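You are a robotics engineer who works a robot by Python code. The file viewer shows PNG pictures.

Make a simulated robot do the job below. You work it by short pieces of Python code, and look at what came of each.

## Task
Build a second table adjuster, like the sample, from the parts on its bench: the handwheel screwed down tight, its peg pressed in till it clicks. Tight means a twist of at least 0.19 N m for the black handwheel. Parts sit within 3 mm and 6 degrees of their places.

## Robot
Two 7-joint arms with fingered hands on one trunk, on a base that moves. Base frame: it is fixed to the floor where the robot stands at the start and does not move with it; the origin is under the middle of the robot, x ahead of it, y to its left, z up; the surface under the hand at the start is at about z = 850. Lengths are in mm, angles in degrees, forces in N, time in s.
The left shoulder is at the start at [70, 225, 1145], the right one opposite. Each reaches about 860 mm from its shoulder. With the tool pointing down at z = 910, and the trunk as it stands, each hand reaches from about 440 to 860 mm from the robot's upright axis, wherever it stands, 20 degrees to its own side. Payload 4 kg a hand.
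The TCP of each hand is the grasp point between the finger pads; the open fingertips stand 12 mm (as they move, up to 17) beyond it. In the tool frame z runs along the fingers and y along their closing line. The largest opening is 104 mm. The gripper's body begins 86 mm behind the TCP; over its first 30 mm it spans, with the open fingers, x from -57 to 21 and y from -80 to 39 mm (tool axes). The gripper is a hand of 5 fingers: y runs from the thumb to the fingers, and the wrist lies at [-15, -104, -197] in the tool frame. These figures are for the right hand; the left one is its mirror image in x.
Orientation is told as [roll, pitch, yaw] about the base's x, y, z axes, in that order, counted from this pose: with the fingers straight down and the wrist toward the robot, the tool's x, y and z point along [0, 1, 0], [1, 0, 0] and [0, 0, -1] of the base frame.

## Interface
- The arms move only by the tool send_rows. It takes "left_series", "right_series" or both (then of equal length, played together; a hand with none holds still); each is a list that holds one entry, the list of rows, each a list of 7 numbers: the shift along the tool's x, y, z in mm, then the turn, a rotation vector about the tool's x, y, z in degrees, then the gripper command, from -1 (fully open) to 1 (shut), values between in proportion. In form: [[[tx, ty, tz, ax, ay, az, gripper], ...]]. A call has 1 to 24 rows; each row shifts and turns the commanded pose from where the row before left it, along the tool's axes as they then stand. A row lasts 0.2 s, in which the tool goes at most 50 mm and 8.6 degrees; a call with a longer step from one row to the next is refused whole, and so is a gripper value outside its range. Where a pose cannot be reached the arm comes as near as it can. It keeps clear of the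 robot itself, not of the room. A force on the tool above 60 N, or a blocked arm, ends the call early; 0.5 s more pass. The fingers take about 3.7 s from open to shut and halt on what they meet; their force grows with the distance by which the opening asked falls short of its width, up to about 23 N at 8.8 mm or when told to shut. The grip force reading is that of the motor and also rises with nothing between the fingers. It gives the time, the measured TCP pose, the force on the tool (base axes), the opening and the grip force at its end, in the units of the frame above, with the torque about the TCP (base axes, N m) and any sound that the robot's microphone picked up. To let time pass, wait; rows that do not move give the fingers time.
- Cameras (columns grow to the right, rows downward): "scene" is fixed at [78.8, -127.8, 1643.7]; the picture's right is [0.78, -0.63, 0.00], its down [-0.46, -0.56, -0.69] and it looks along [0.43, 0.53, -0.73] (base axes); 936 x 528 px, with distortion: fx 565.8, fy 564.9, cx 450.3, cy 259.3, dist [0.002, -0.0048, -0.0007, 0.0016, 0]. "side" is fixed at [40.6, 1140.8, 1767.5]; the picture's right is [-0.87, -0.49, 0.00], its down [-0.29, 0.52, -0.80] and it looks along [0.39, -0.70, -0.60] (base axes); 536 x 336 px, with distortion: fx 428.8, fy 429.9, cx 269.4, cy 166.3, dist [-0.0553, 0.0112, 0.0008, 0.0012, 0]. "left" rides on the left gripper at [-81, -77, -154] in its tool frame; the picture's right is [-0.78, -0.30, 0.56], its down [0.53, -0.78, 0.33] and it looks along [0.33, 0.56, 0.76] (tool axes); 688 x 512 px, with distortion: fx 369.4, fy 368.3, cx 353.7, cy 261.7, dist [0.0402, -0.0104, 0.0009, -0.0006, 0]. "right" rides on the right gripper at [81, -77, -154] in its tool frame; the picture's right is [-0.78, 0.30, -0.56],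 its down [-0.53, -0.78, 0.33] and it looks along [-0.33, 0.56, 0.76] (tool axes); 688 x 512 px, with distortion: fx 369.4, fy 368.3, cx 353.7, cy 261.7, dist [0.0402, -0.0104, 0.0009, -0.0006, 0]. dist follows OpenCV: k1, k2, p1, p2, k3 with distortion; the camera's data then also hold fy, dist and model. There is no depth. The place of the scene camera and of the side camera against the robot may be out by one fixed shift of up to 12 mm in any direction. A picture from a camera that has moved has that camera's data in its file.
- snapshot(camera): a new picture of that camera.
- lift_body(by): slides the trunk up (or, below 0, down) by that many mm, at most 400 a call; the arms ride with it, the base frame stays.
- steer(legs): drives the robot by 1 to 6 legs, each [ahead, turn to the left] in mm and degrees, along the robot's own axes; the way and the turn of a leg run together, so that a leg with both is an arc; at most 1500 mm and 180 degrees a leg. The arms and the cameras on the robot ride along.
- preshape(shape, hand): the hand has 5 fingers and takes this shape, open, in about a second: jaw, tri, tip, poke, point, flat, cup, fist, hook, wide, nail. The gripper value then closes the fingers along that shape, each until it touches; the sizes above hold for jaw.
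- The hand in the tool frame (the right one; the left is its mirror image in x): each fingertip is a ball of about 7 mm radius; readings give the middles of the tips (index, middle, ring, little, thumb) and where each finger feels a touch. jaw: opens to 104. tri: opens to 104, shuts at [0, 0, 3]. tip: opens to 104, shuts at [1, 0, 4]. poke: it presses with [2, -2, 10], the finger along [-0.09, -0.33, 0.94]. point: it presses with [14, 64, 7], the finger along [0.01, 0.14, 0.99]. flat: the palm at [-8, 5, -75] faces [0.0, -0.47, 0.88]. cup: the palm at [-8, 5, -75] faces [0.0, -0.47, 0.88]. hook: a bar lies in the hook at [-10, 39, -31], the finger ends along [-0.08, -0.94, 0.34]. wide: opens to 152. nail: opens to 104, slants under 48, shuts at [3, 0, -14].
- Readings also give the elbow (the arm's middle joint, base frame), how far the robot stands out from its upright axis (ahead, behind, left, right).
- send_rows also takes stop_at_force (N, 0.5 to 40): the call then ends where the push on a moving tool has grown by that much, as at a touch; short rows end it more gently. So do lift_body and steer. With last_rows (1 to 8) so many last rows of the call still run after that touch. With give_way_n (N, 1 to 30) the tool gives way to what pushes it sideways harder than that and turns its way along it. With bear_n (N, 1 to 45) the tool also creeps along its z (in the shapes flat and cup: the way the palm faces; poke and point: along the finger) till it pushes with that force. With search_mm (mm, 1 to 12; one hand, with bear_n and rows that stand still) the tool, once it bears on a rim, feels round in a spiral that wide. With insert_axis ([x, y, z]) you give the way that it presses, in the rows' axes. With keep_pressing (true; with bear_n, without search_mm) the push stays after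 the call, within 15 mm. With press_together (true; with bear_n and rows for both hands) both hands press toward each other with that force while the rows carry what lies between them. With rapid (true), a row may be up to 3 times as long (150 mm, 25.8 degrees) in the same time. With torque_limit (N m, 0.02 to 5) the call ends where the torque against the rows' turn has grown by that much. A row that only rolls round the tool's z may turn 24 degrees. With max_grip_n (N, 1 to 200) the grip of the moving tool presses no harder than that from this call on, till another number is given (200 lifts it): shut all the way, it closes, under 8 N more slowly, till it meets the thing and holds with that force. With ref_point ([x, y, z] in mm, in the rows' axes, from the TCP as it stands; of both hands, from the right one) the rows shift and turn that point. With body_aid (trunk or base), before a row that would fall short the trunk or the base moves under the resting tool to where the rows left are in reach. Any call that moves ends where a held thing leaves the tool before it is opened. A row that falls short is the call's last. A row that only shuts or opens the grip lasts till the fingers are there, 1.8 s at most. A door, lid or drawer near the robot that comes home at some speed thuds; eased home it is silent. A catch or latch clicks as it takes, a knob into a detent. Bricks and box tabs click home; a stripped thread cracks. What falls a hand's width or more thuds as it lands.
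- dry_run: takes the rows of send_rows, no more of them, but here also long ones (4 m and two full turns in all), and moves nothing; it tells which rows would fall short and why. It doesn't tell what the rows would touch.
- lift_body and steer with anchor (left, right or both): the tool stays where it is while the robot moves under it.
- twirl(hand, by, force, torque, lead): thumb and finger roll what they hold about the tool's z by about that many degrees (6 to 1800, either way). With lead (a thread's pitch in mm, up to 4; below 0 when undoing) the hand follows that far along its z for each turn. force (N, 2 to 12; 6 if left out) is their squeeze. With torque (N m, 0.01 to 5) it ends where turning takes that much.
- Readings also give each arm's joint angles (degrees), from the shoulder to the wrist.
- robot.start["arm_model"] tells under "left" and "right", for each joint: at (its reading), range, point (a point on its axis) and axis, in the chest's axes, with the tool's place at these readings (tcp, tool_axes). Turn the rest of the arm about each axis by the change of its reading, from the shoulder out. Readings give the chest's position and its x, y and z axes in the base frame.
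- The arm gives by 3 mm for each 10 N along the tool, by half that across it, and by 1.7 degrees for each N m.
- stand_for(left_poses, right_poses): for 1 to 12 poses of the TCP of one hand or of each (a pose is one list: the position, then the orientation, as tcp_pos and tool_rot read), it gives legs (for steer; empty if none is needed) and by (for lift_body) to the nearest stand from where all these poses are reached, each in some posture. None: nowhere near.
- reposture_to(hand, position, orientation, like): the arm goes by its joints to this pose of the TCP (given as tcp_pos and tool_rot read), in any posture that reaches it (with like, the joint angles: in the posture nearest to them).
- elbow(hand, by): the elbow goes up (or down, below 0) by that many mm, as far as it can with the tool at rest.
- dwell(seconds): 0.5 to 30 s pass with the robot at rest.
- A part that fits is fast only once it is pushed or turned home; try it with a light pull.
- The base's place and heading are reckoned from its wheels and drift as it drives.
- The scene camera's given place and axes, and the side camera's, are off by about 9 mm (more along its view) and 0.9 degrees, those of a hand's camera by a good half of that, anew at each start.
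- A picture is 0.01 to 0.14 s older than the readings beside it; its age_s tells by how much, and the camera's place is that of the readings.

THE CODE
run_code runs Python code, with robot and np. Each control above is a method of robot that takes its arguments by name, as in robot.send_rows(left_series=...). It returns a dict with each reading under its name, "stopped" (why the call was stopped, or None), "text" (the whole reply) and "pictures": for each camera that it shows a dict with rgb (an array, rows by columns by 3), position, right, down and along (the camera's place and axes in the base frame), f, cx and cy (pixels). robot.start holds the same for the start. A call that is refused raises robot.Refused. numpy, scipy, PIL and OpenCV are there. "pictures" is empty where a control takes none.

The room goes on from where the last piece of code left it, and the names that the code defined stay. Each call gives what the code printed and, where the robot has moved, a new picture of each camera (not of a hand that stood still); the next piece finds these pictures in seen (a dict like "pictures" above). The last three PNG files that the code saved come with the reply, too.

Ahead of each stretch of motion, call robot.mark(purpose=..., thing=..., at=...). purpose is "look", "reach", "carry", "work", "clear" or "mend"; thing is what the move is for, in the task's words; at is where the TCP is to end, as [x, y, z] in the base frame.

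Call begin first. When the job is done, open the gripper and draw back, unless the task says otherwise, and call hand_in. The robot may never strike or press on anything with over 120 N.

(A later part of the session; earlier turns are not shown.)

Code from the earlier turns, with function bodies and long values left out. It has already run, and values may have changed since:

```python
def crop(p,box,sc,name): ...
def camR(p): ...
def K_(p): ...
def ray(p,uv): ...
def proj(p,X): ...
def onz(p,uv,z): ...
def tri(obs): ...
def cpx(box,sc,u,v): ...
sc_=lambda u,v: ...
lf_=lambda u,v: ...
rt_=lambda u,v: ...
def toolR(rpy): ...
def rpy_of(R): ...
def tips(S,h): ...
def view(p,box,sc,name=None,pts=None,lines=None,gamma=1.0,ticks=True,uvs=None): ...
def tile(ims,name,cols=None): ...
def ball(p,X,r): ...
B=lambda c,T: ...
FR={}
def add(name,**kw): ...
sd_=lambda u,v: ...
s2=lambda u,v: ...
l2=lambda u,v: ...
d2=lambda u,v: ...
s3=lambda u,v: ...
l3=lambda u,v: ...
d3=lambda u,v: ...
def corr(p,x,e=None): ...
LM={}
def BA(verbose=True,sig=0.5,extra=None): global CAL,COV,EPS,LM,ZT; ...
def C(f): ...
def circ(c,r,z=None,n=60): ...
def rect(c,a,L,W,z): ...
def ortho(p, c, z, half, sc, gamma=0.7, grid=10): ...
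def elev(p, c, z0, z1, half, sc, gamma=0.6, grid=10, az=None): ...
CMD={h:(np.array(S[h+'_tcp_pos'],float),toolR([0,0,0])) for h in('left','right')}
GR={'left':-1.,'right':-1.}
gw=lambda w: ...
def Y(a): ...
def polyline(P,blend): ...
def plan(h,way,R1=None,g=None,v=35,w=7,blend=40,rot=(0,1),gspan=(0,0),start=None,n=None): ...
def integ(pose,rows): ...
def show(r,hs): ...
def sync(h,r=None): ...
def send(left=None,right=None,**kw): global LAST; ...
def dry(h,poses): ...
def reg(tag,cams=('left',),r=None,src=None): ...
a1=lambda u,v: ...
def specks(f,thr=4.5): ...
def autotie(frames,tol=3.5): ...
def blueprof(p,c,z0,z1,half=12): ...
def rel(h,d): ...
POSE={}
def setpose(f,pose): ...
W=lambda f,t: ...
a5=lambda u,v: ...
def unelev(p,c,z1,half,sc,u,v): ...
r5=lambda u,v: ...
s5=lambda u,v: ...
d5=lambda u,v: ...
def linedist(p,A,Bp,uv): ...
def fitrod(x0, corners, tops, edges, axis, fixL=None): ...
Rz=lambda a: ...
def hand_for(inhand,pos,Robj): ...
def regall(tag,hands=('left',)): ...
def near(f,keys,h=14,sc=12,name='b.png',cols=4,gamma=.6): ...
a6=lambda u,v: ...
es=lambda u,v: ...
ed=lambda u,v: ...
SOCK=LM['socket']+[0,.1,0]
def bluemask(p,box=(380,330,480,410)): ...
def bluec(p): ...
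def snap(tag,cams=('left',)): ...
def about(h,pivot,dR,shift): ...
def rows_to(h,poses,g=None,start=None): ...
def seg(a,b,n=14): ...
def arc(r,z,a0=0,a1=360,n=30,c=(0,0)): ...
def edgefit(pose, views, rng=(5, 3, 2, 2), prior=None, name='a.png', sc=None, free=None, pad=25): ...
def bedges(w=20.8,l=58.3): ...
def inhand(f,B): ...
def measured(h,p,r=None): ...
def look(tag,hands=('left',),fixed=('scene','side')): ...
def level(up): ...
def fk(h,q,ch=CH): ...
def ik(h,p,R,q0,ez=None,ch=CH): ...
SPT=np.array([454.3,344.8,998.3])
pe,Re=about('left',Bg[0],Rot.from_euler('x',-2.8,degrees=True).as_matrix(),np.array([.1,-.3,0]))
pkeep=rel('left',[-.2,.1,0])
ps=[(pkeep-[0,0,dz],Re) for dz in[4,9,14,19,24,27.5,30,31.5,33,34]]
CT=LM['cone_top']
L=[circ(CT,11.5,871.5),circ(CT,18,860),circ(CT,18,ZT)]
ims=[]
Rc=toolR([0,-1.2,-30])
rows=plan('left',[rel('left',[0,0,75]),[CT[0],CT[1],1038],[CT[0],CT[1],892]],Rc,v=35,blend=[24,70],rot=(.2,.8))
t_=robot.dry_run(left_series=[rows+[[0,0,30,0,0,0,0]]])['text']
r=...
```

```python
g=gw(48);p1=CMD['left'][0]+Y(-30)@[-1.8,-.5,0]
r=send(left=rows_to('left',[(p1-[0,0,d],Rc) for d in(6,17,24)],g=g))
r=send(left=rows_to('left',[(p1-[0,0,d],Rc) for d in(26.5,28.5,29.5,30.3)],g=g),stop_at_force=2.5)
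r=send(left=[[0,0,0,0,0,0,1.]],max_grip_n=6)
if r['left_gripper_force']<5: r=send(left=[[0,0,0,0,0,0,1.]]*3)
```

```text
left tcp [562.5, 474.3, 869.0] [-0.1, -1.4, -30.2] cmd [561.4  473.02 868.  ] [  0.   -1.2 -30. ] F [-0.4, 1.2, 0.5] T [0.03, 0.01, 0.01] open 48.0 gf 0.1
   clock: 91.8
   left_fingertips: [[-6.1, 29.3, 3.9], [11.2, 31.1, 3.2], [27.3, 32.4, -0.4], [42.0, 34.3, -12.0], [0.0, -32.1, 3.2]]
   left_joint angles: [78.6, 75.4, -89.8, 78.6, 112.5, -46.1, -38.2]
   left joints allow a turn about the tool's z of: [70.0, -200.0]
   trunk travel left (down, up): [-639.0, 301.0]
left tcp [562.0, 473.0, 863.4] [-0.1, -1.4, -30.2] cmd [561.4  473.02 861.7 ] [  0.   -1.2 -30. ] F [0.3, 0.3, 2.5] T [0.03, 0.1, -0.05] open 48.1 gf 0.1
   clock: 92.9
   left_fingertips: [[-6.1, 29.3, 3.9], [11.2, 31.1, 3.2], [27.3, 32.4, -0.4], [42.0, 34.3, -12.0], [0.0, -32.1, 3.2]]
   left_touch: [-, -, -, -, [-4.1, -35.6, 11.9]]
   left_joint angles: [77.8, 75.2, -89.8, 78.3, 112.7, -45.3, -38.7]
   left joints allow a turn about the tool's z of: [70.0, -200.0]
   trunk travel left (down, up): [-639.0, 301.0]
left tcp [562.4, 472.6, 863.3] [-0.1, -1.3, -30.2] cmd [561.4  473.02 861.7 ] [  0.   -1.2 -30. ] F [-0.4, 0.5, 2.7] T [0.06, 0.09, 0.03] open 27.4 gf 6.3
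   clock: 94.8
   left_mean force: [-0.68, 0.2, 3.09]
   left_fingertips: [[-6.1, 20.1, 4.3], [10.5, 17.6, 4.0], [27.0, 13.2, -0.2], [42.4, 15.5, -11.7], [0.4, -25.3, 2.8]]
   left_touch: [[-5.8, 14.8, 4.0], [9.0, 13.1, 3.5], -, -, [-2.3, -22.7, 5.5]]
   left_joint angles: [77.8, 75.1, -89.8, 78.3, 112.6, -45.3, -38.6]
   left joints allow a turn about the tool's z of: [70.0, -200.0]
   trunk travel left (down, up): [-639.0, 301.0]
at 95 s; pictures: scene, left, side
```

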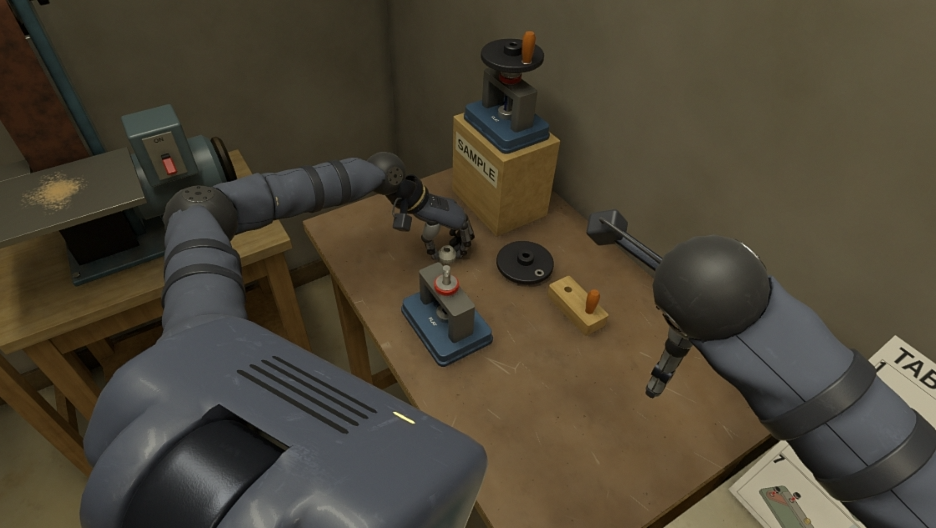

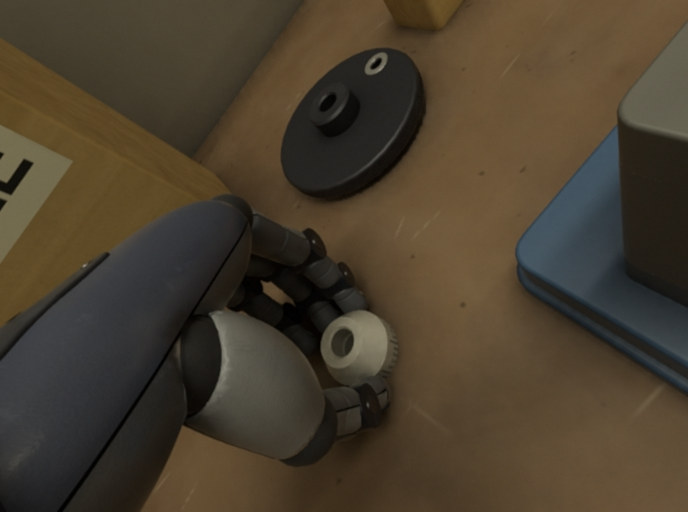

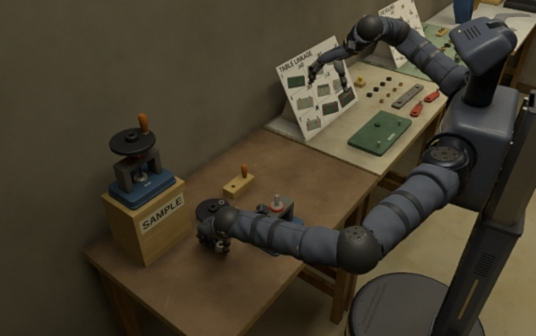

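```python
CMD['left']=(CMD['left'][0]+[.7,.5,.3],CMD['left'][1]);snap('30')
robot.mark(purpose='carry',thing='pale cone spacer',at=[456,344,977])
r=send(left=plan('left',[rel('left',[0,0,12])],v=5)+[[0,0,0,0,0,0,1.]]*2)
snap('31',('left','scene'))
# cone model: origin at top centre; object axes as the tool's yaw frame (camera at azimuth 226)
EC=[arc(6.6,-.6,-30,120,14),arc(11.9,0,-10,100,10),arc(18.2,-11.6,150,340,24)]
for f,z in(('left29',871.5),('left30',871),('left31',882)):
    pt,Rt=POSE[f]
    Bc=edgefit((np.array([562,474.3,z]),Rz(-30)),[(C(f),EC)],rng=(5,3,2,2),free=[0,1,2,3,4],pad=20,prior=[3,3,2,6,6,6]);IH=inhand(f,Bc);print(IH[0])
tile([view(C(f),(290,280,420,410),5.5,gamma=.8) for f in('left30','left31')],'b.png')
```

```text
left tcp [560.7, 473.0, 873.7] [-0.1, -1.3, -30.2] cmd [562.1  473.52 874.  ] [  0.   -1.2 -30. ] F [0.9, 0.0, -0.4] T [0.0, 0.03, -0.03] open 27.4 gf 5.8
   clock: 96.1
   left_mean force: [-0.11, 0.61, -0.09]
   left_fingertips: [[-6.1, 20.1, 4.3], [10.5, 17.6, 4.0], [27.0, 13.2, -0.2], [42.4, 15.5, -11.7], [0.4, -25.3, 2.8]]
   left_touch: [[-6.1, 14.5, 4.4], [9.2, 13.4, 4.0], -, -, [-1.0, -18.6, 2.5]]
   left_joint angles: [78.8, 75.6, -89.2, 79.0, 111.8, -46.7, -37.5]
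   left joints allow a turn about the tool's z of: [80.0, -200.0]
   trunk travel left (down, up): [-639.0, 301.0]
pos [561.03 473.73 871.26] rot [  5.69  -4.81 -30.24] up [-0.122, -0.044, 0.992] sd [0.52 0.23 0.61 1.35 2.3 ] med 0.5794057886166999
[-1.37 -1.6  20.71]
pos [560.24 474.91 871.59] rot [ -1.39   0.7  -30.01] up [0.023, 0.015, 1.0] sd [0.39 0.17 0.66 0.94 1.22] med 0.5694513097578857
[ 0.28 -2.1  -9.64]
pos [560.41 475.11 883.36] rot [ -2.7    0.63 -30.01] up [0.033, 0.035, 0.999] sd [0.39 0.17 0.67 0.88 1.25] med 0.6054288093572165
[ 0.54 -2.06 -9.41]
at 96 s; pictures: scene, left, side, a.png, b.png
```

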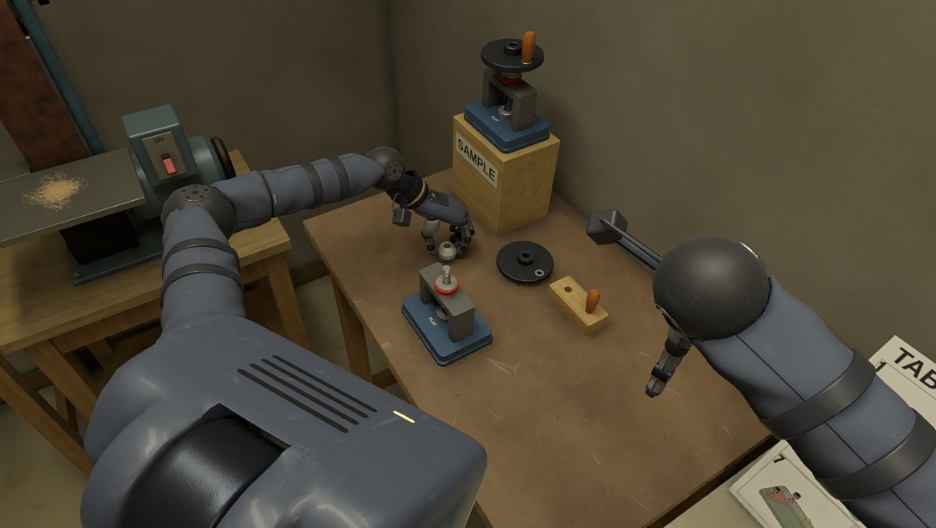

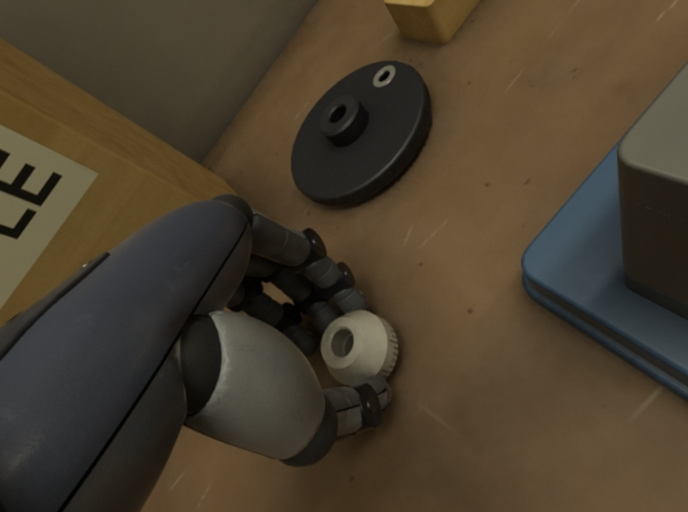

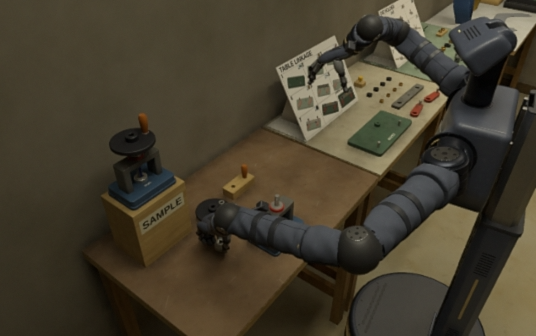

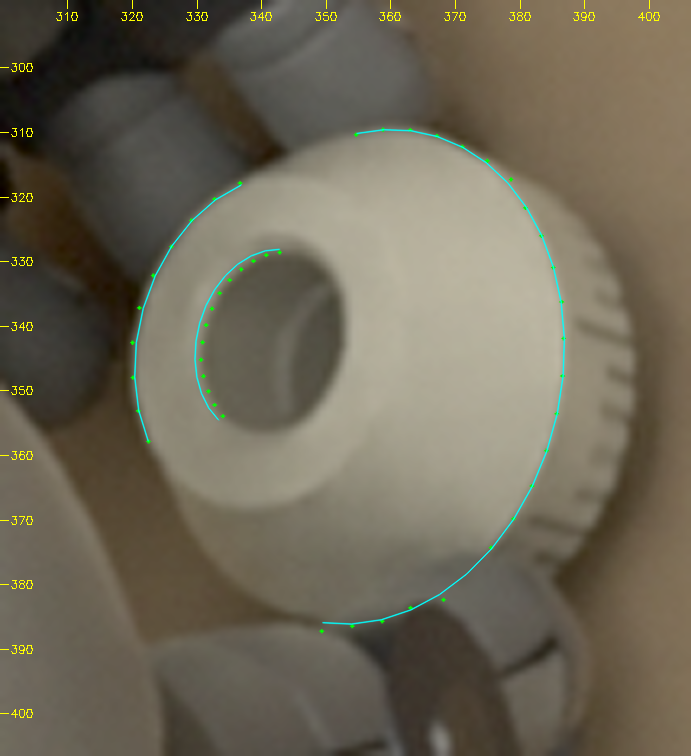

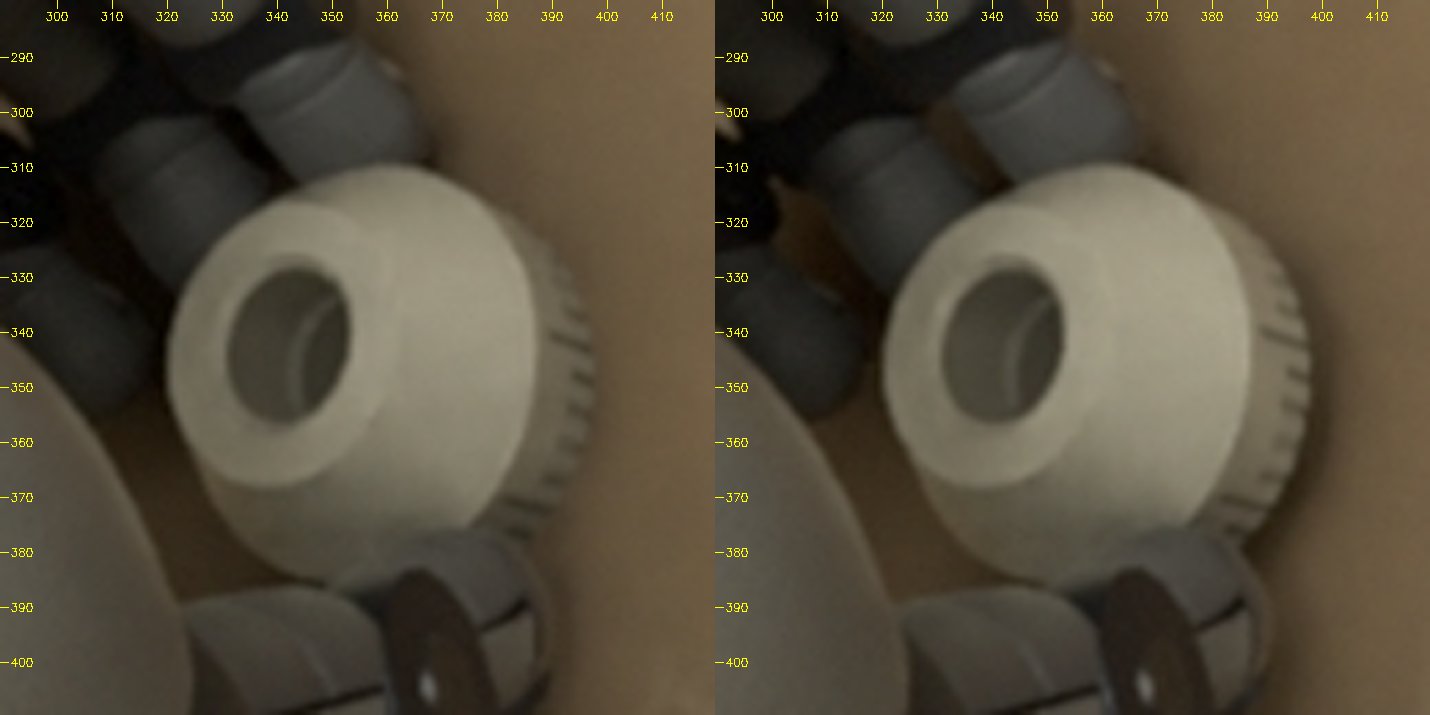

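```python
ph=SPT+[0,0,20]-Rc@[0.1,-2.7,12]
rows=plan('left',[[CMD['left'][0][0]-10,CMD['left'][0][1]-12,ph[2]+14],ph+[0,0,14],ph],Rc,v=32,blend=[90,25])
r=send(left=rows);snap('32',('left','scene','side'));print(measured('left',FR['left32'][1])[0])
pt,Rt=POSE['left32']
Bc=edgefit((pt+Rt@IH[0],Rz(-30)),[(C('left32'),EC)],rng=(4,3,2,2),free=[0,1,2,3,4],pad=30,prior=[3,3,2,6,6,6]);print(inhand('left32',Bc)[0])
tile([elev(C(f),SOCK,935,1075,32,7,.7,grid=5) for f in('scene32','side32','left32')],'c.png')
```

```text
left tcp [455.3, 343.4, 1029.9] [-0.1, -1.3, -30.2] cmd [ 456.37  343.49 1030.35] [  0.   -1.2 -30. ] F [0.8, -0.3, -0.1] T [0.0, -0.01, 0.0] open 27.6 gf 5.7
   clock: 98.9
   left_fingertips: [[-6.1, 20.1, 4.3], [10.5, 17.6, 4.0], [27.0, 13.2, -0.2], [42.4, 15.5, -11.7], [0.4, -25.3, 2.8]]
   left_touch: [[-6.5, 15.0, 3.7], [9.1, 13.3, 3.9], -, -, [-0.6, -20.8, 3.2]]
   left_joint angles: [95.6, 87.5, -80.1, 118.7, 96.5, -65.1, 2.1]
   left joints allow a turn about the tool's z of: [170.0, -170.0]
   trunk travel left (down, up): [-639.0, 301.0]
[ 454.8   343.24 1030.4 ]
pos [ 455.59  345.39 1037.34] rot [ -1.39  -1.33 -29.98] up [-0.008, 0.033, 0.999] sd [0.34 0.14 0.6  0.89 1.39] med 0.59591692981448
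[ 1.26 -1.48 -7.02]
at 99 s; pictures: scene, left, side, a.png, c.png
```

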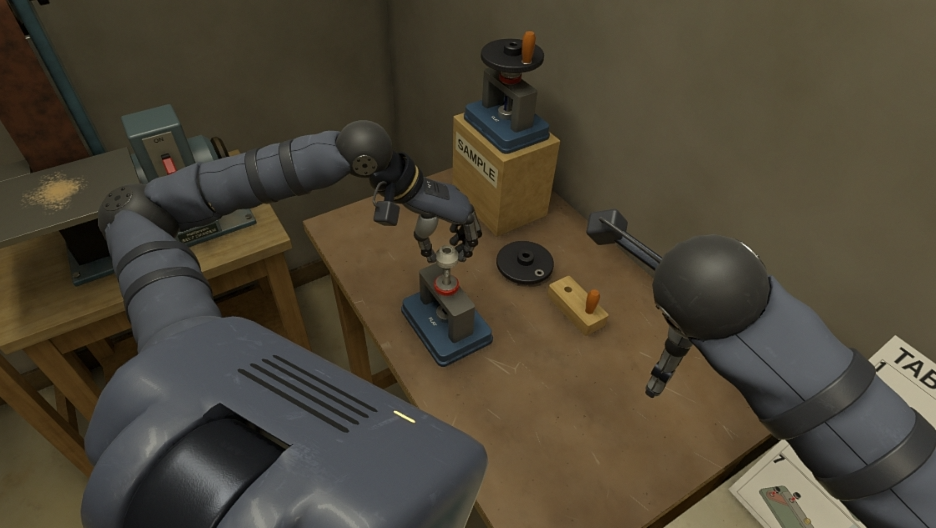

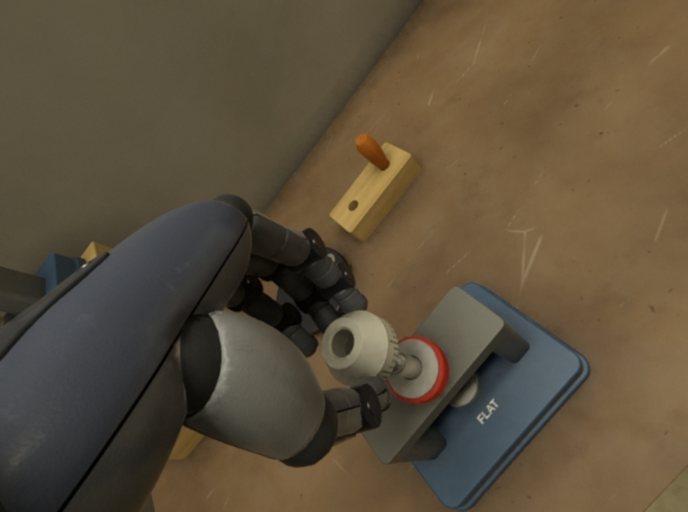

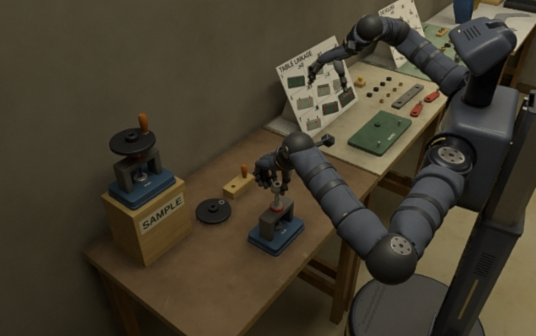

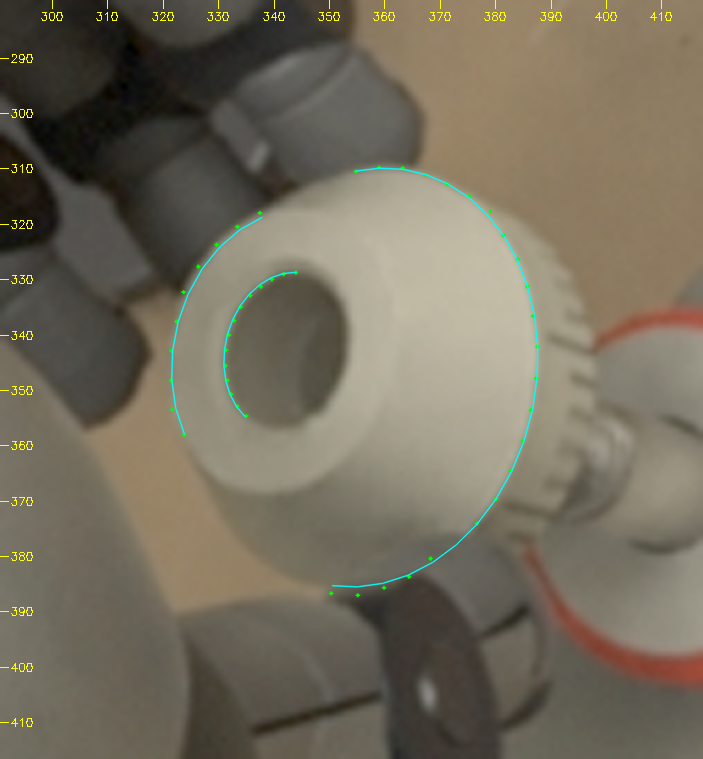

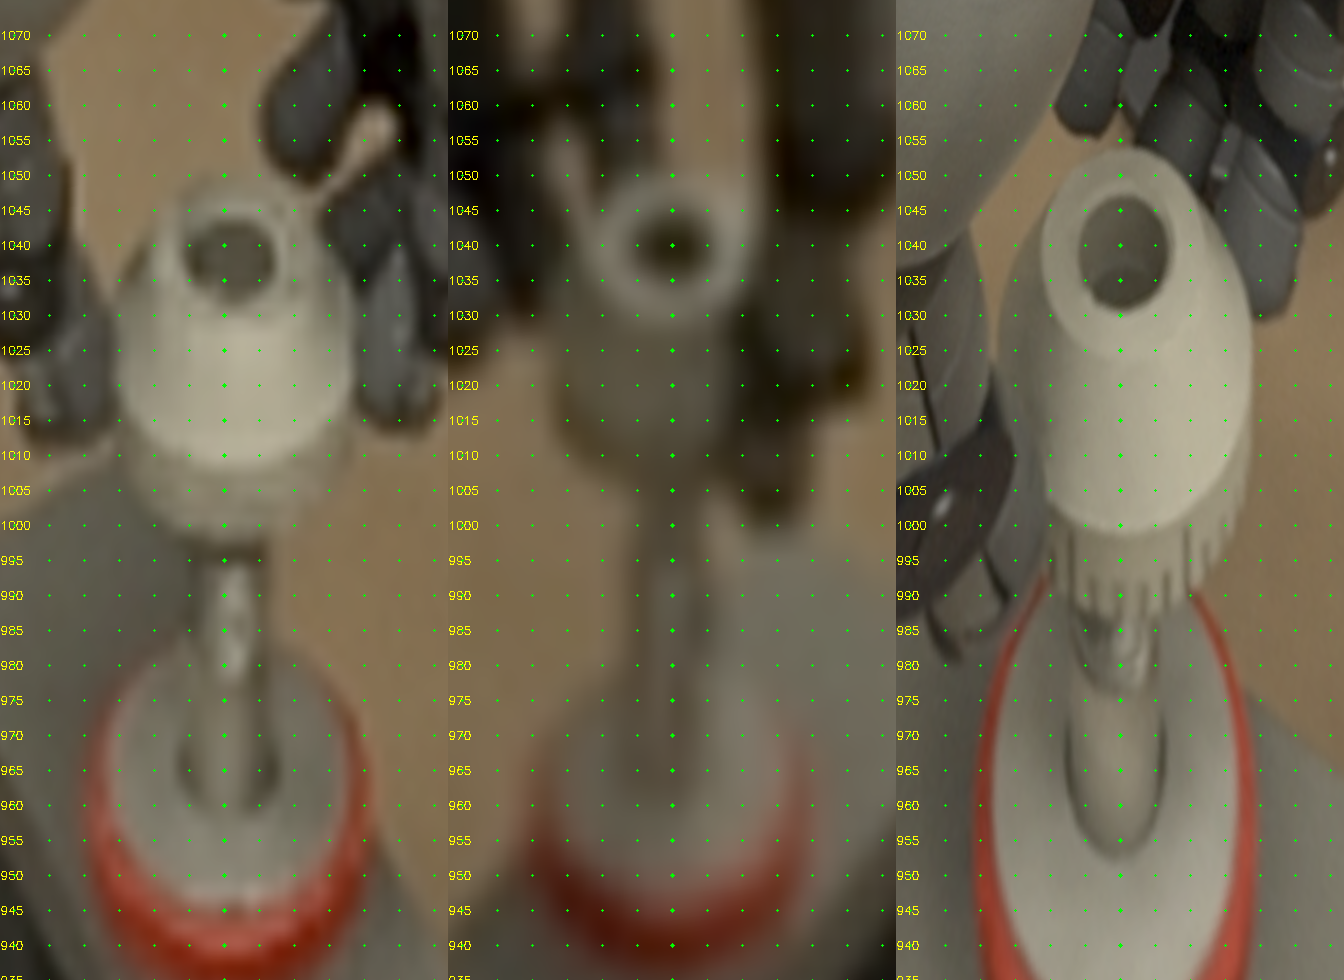

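```python
pkeep=rel('left',[-.1,1.5,0])
ps=[(pkeep-[0,0,dz],Rc) for dz in[4,9,14,17,19,20.5,22,24,26.5,29.5,33,37,41,45,49,51.5,53,54.5,55.5]]
r=send(left=rows_to('left',ps),stop_at_force=3);look('33')
tile([elev(C(f),SOCK,915,1035,32,7,.7,grid=5) for f in('scene33','side33','left33')],'c.png')
```

```text
STOPPED stopped in row 19 (left hand): the force on the tool changed by as much as was asked; the commanded pose now lies on the row's line, as far along as the tool got
left tcp [455.5, 344.1, 977.9] [-0.1, -1.3, -30.2] cmd [455.5 344.1 977.9] [ -0.1  -1.3 -30.2] F [0.0, -0.9, 0.7] T [0.02, 0.0, 0.01] open 28.0 gf 5.8
   clock: 103.3
   left_fingertips: [[-6.1, 20.1, 4.3], [10.5, 17.6, 4.0], [27.0, 13.2, -0.2], [42.4, 15.5, -11.7], [0.4, -25.3, 2.8]]
   left_touch: [[-5.5, 14.7, 4.1], [9.0, 13.2, 3.1], -, -, [-0.8, -20.4, 3.7]]
   left_joint angles: [89.3, 89.2, -83.8, 120.2, 92.2, -56.4, 1.0]
   left joints allow a turn about the tool's z of: [180.0, -150.0]
   trunk travel left (down, up): [-639.0, 301.0]
   stopped in row 19 (left hand): the force on the tool changed by as much as was asked; the commanded pose now lies on the row's line, as far along as the tool got
left measured [455.79 344.1  977.64] [ -0.06  -1.3  -30.21]
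at 103 s; pictures: scene, left, side, c.png
```

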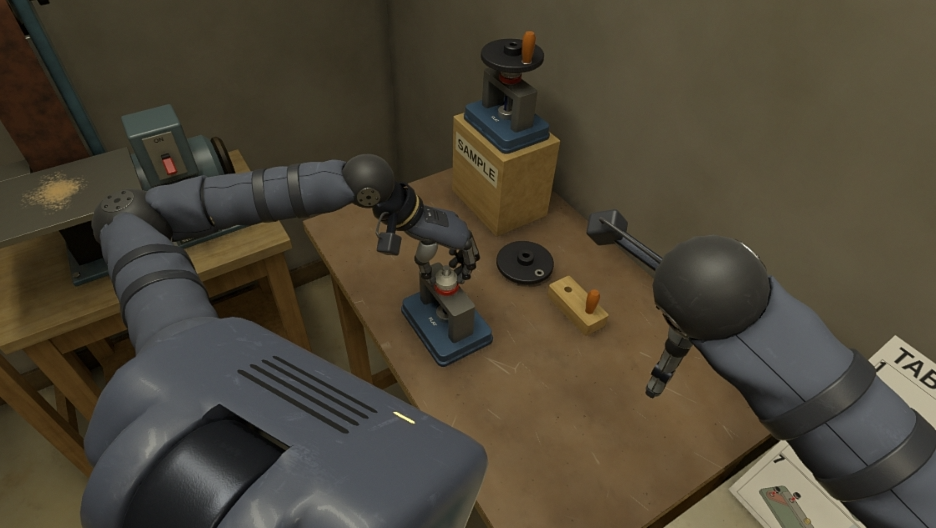

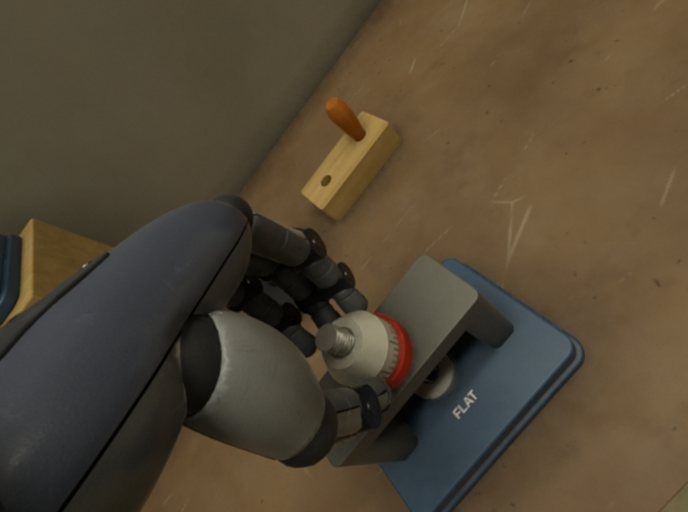

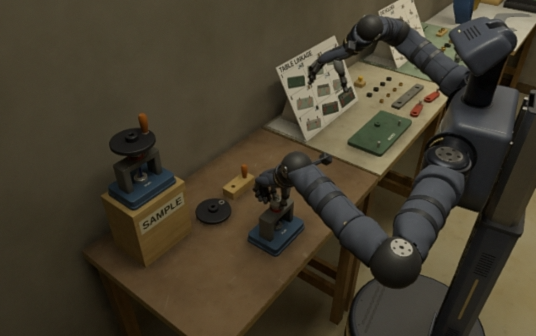

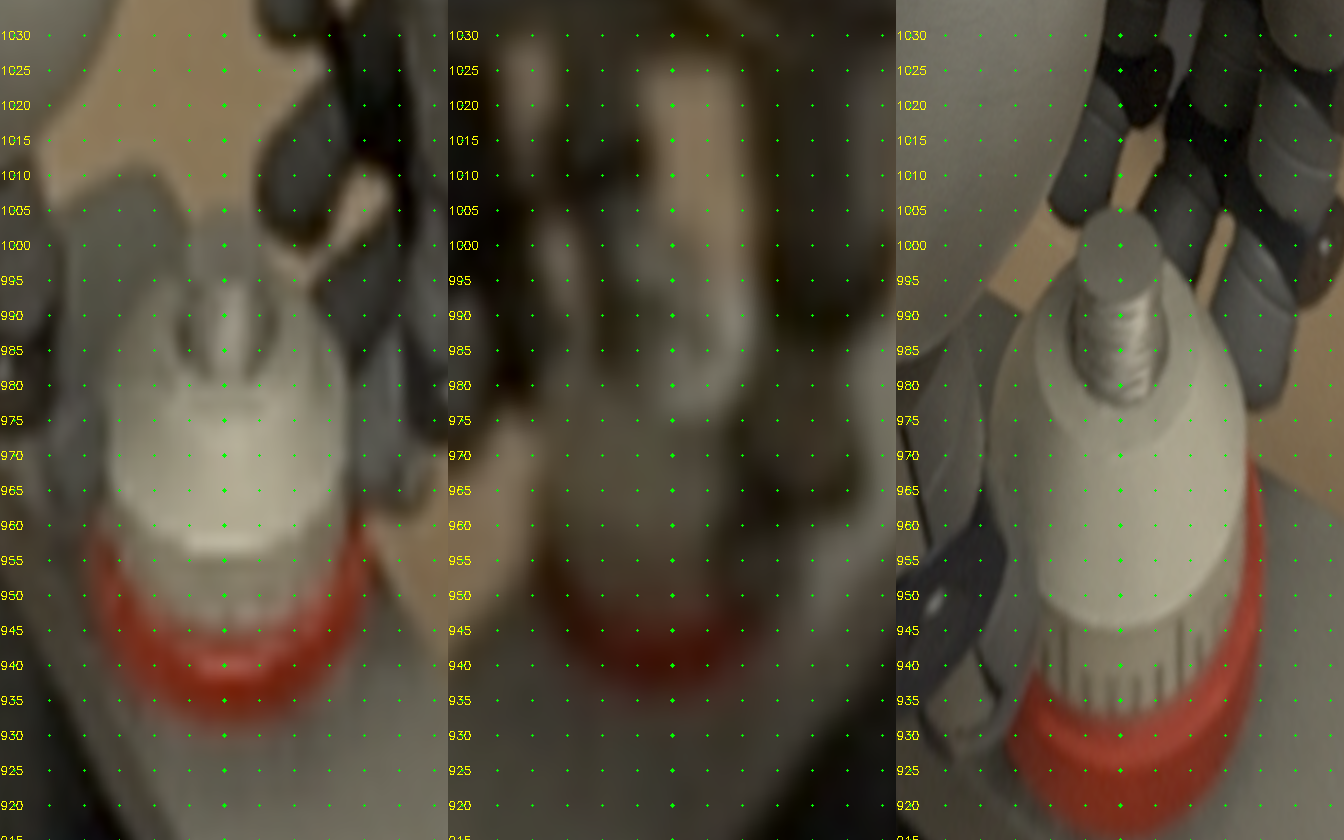

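```python
CMD['left']=(np.array([pkeep[0]-.4,pkeep[1]-.7,977.2]),Rc)
HB=LM['hub_top'];print(HB,LM['peghole'])
Rw=toolR([0,-.5,-20])
robot.mark(purpose='clear',thing='pale cone spacer',at=[456,344,1025])
r=send(left=[[0,0,0,0,0,0,gw(50)]])
robot.mark(purpose='reach',thing='black handwheel',at=[664,363,878])
rows=plan('left',[rel('left',[0,0,58]),[HB[0],HB[1],1035],[HB[0],HB[1],905]],Rw,v=35,blend=[20,85],rot=(.2,.8),g=gw(46),gspan=(.3,.6))
t_=robot.dry_run(left_series=[rows+[[0,0,30,0,0,0,0]]])['text'];print(t_)
if t_.startswith('every') and r['left_opening']>45:
    r=send(left=rows);snap('34',('left','scene','side'));print(measured('left',FR['left34'][1])[0])
    L=[circ(HB,6.3),circ(HB,15,HB[2]),circ(HB,15,HB[2]-13.5),circ(HB,54,HB[2]-15),circ(HB,54,ZT+1)]
    view(C('left34'),(270,240,500,470),4.6,'a.png',lines=L,gamma=.5)
    tile([view(C('left30'),(270,35,440,215),4.6,lines=L,gamma=.5),view(C('left30'),(270,35,440,215),4.6,gamma=.5)],'b.png')
    tile([elev(C(f),SOCK,900,1020,32,7,.7,grid=5) for f in('scene34','side34')],'c.png')
```

```text
[664.46 363.16 879.37] [661.25 322.35 866.92]
left tcp [455.5, 344.2, 977.6] [-0.1, -1.3, -30.2] cmd [455.87 344.29 977.2 ] [  0.   -1.2 -30. ] F [-0.5, -0.4, 0.1] T [-0.01, 0.01, -0.01] open 49.4 gf 0.0
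   clock: 104.7
   left_mean force: [0.1, 0.27, 0.36]
   left_fingertips: [[-6.2, 32.3, 3.9], [11.3, 31.7, 3.8], [26.3, 31.7, 0.0], [42.0, 34.0, -12.3], [-0.4, -33.5, 2.9]]
   left_joint angles: [89.2, 89.2, -83.9, 120.2, 92.1, -56.3, 1.0]
   left joints allow a turn about the tool's z of: [180.0, -150.0]
   trunk travel left (down, up): [-639.0, 301.0]
every row is in reach
left fingertips at the last pose, as now bent (base frame): [[693.0, 347.0, 871.0], [699.0, 363.0, 871.0], [704.0, 378.0, 875.0], [711.0, 391.0, 887.0], [633.0, 375.0, 871.0]]
left tcp [663.7, 363.1, 904.5] [0.2, -0.5, -20.0] cmd [664.46 363.16 905.  ] [  0.   -0.5 -20. ] F [0.4, 0.0, 0.0] T [0.0, 0.02, 0.03] open 46.1 gf 0.0
   clock: 107.7
   left_fingertips: [[-6.1, 30.4, 3.4], [11.0, 30.1, 4.0], [26.8, 31.3, 0.4], [42.6, 32.7, -11.6], [0.1, -30.1, 3.3]]
   left_joint angles: [82.3, 56.3, -85.0, 74.1, 88.0, -49.9, -2.9]
   left joints allow a turn about the tool's z of: [60.0, -140.0]
   trunk travel left (down, up): [-639.0, 301.0]
[663.36 363.54 904.85]
at 108 s; pictures: scene, left, side, a.png, b.png, c.png
```

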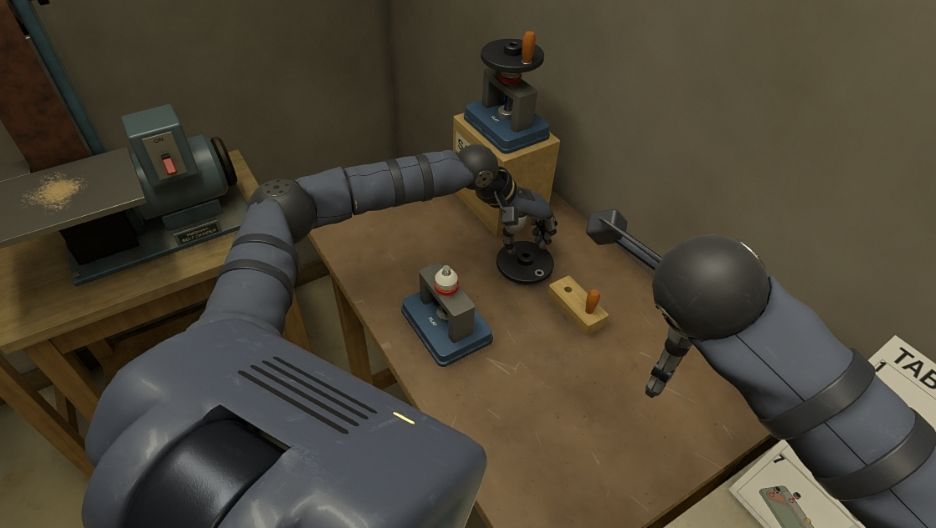

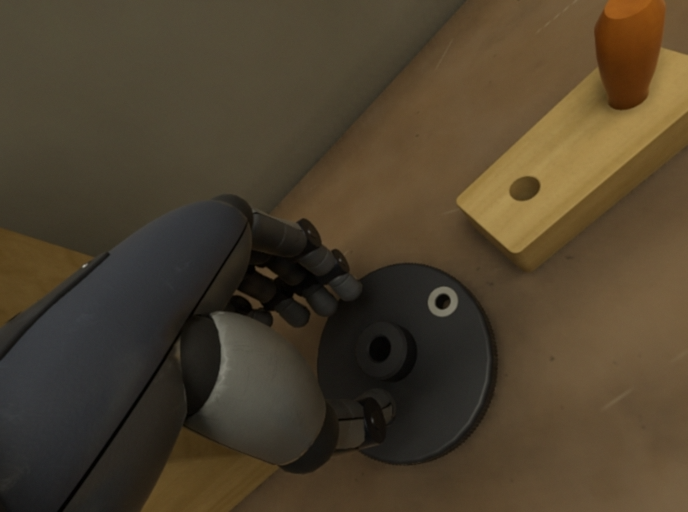

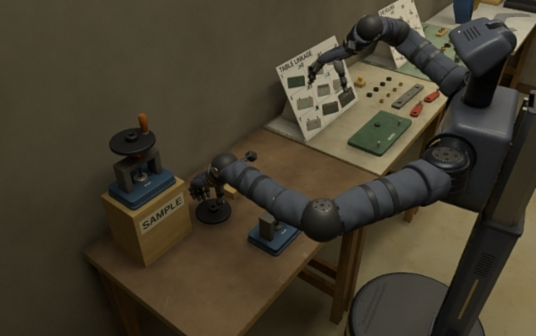

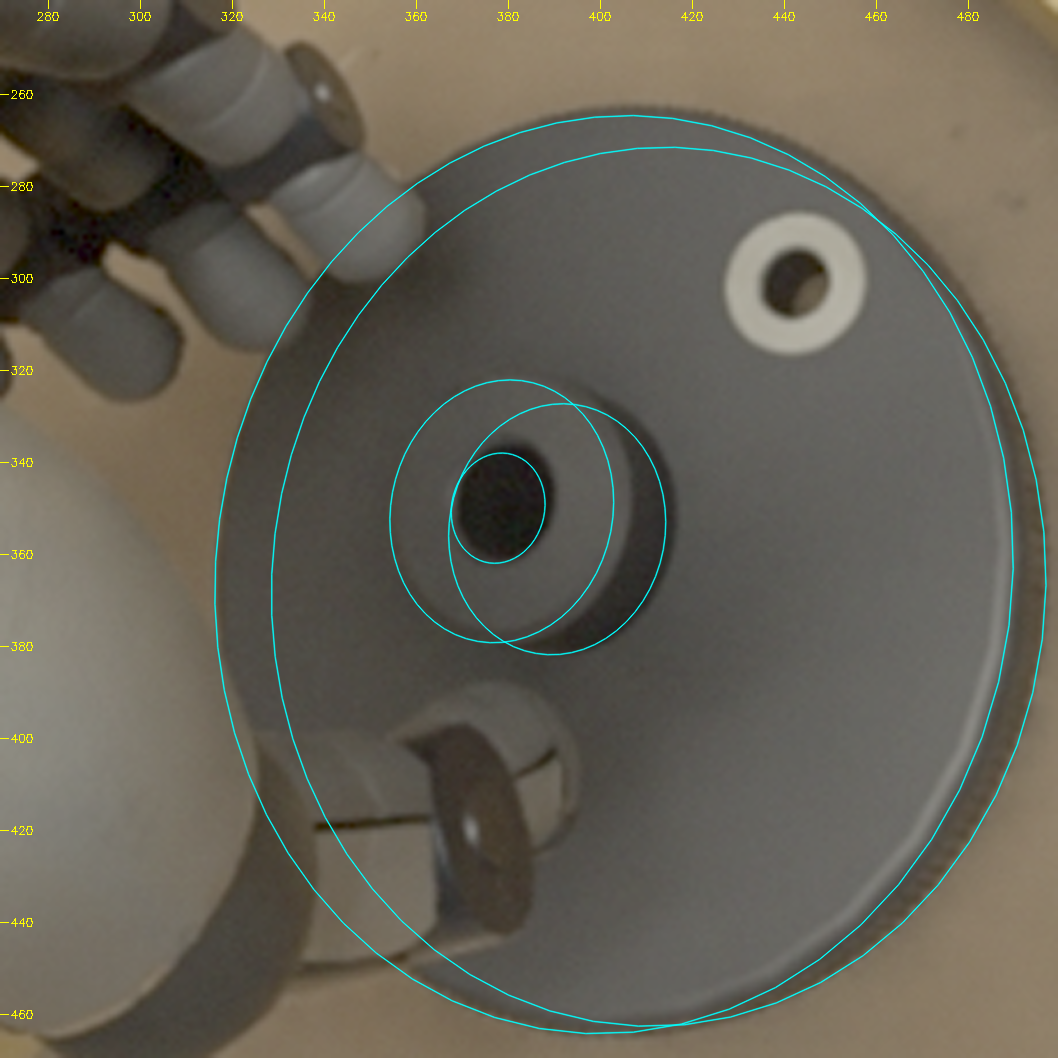

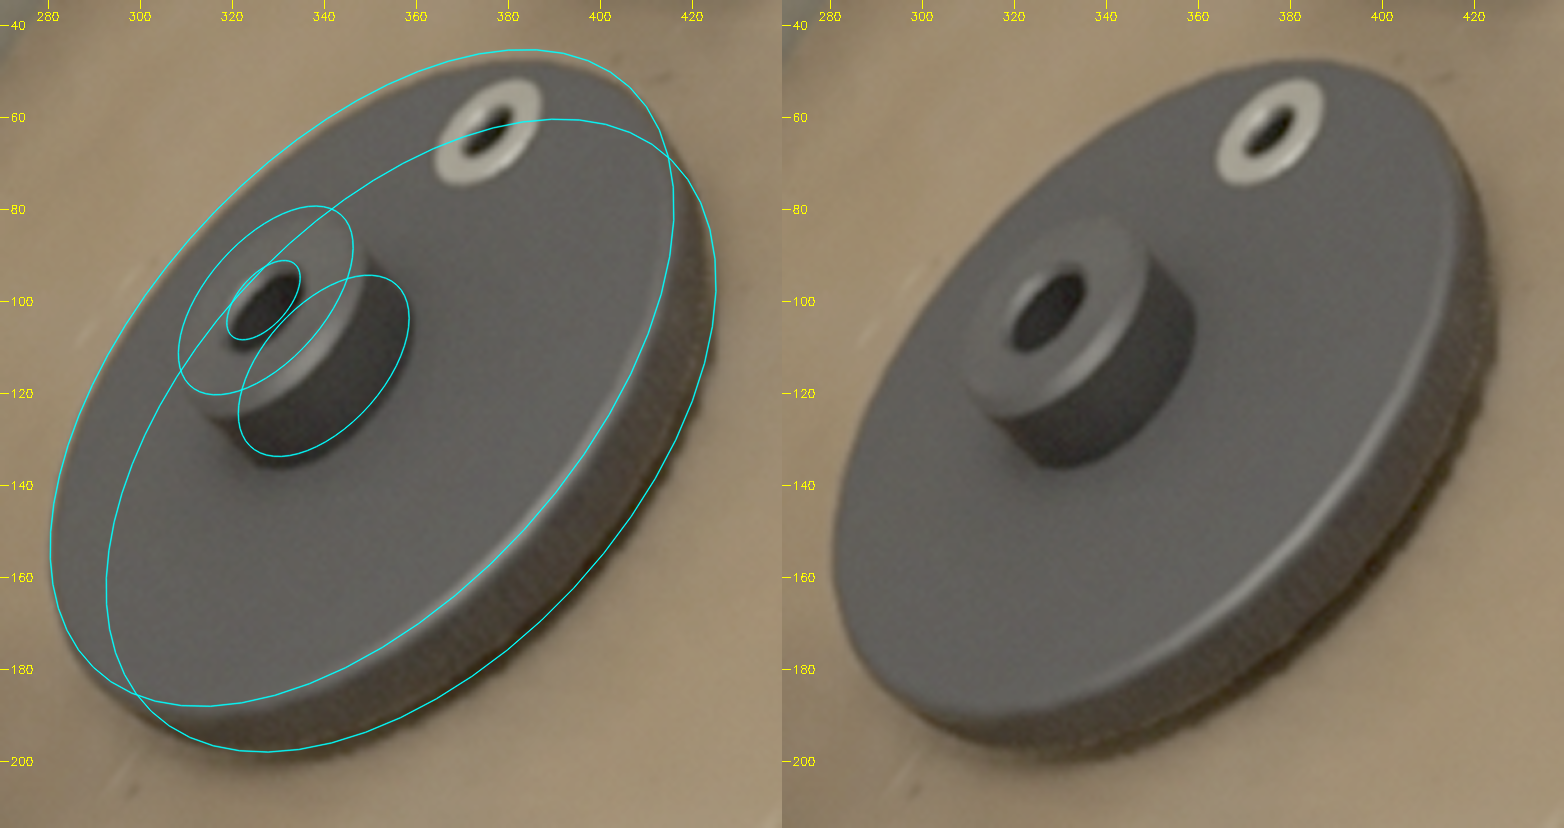

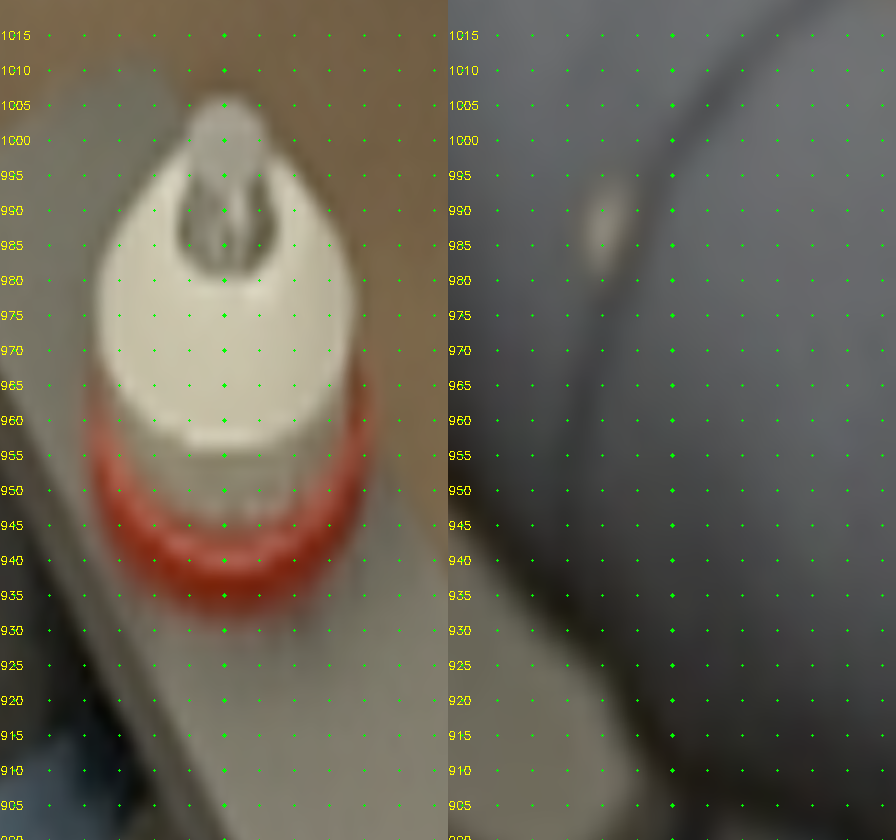

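```python
g=gw(44);p1=CMD['left'][0]+Y(-20)@[-2.0,1.5,0]
r=send(left=rows_to('left',[(p1-[0,0,d],Rw) for d in(6,15,21)],g=GR['left']))
r=send(left=rows_to('left',[(p1-[0,0,d],Rw) for d in(23.5,25.3,26.5,27.2)],g=GR['left']),stop_at_force=2.5)
r=send(left=[[0,0,0,0,0,0,1.]],max_grip_n=16)
if r['left_gripper_force']<14: r=send(left=[[0,0,0,0,0,0,1.]]*2)
snap('35',('left','scene'))
```

```text
left tcp [666.5, 362.5, 884.3] [0.1, -0.6, -20.0] cmd [665.19 360.76 884.  ] [  0.   -0.5 -20. ] F [0.2, -0.3, 0.2] T [-0.01, -0.02, 0.01] open 46.1 gf 0.0
   clock: 108.7
   left_fingertips: [[-6.1, 30.4, 3.4], [11.0, 30.1, 4.0], [26.8, 31.3, 0.4], [42.6, 32.7, -11.6], [0.1, -30.1, 3.3]]
   left_joint angles: [79.9, 55.7, -85.2, 73.4, 87.2, -47.6, -3.0]
   left joints allow a turn about the tool's z of: [60.0, -140.0]
   trunk travel left (down, up): [-639.0, 301.0]
STOPPED stopped in row 4 (left hand): the force on the tool changed by as much as was asked; the commanded pose now lies on the row's line, as far along as the tool got
left tcp [665.4, 360.4, 877.5] [0.1, -0.4, -19.9] cmd [665.4 360.4 877.5] [  0.1  -0.4 -19.9] F [-0.3, -0.8, 0.6] T [0.0, 0.03, 0.0] open 46.1 gf 0.0
   clock: 110.5
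   left_fingertips: [[-6.1, 30.4, 3.4], [11.0, 30.1, 4.0], [26.8, 31.3, 0.4], [42.6, 32.7, -11.6], [0.1, -30.1, 3.3]]
   left_touch: [-, -, -, -, [-3.4, -35.1, 11.5]]
   left_joint angles: [79.3, 55.4, -85.2, 73.2, 87.0, -47.1, -3.0]
   left joints allow a turn about the tool's z of: [50.0, -140.0]
   trunk travel left (down, up): [-638.0, 302.0]
   stopped in row 4 (left hand): the force on the tool changed by as much as was asked; the commanded pose now lies on the row's line, as far along as the tool got
left tcp [665.0, 360.6, 877.6] [0.0, -0.5, -20.0] cmd [665.4 360.4 877.5] [  0.1  -0.4 -19.9] F [-1.1, 0.3, 1.6] T [0.03, 0.0, 0.02] open 21.5 gf 16.0
   clock: 112.2
   left_mean force: [-0.56, -0.02, 1.45]
   left_fingertips: [[-5.7, 18.2, 3.4], [10.8, 17.7, 4.1], [27.4, 10.4, 0.1], [42.1, 12.6, -12.0], [0.5, -20.9, 3.9]]
   left_touch: [[-4.1, 14.0, 4.2], [8.7, 14.5, 3.5], -, -, [0.2, -16.1, 4.1]]
   left_joint angles: [79.3, 55.5, -85.1, 73.3, 87.1, -47.0, -3.0]
   left joints allow a turn about the tool's z of: [50.0, -140.0]
   trunk travel left (down, up): [-638.0, 302.0]
at 112 s; pictures: scene, left, side
```

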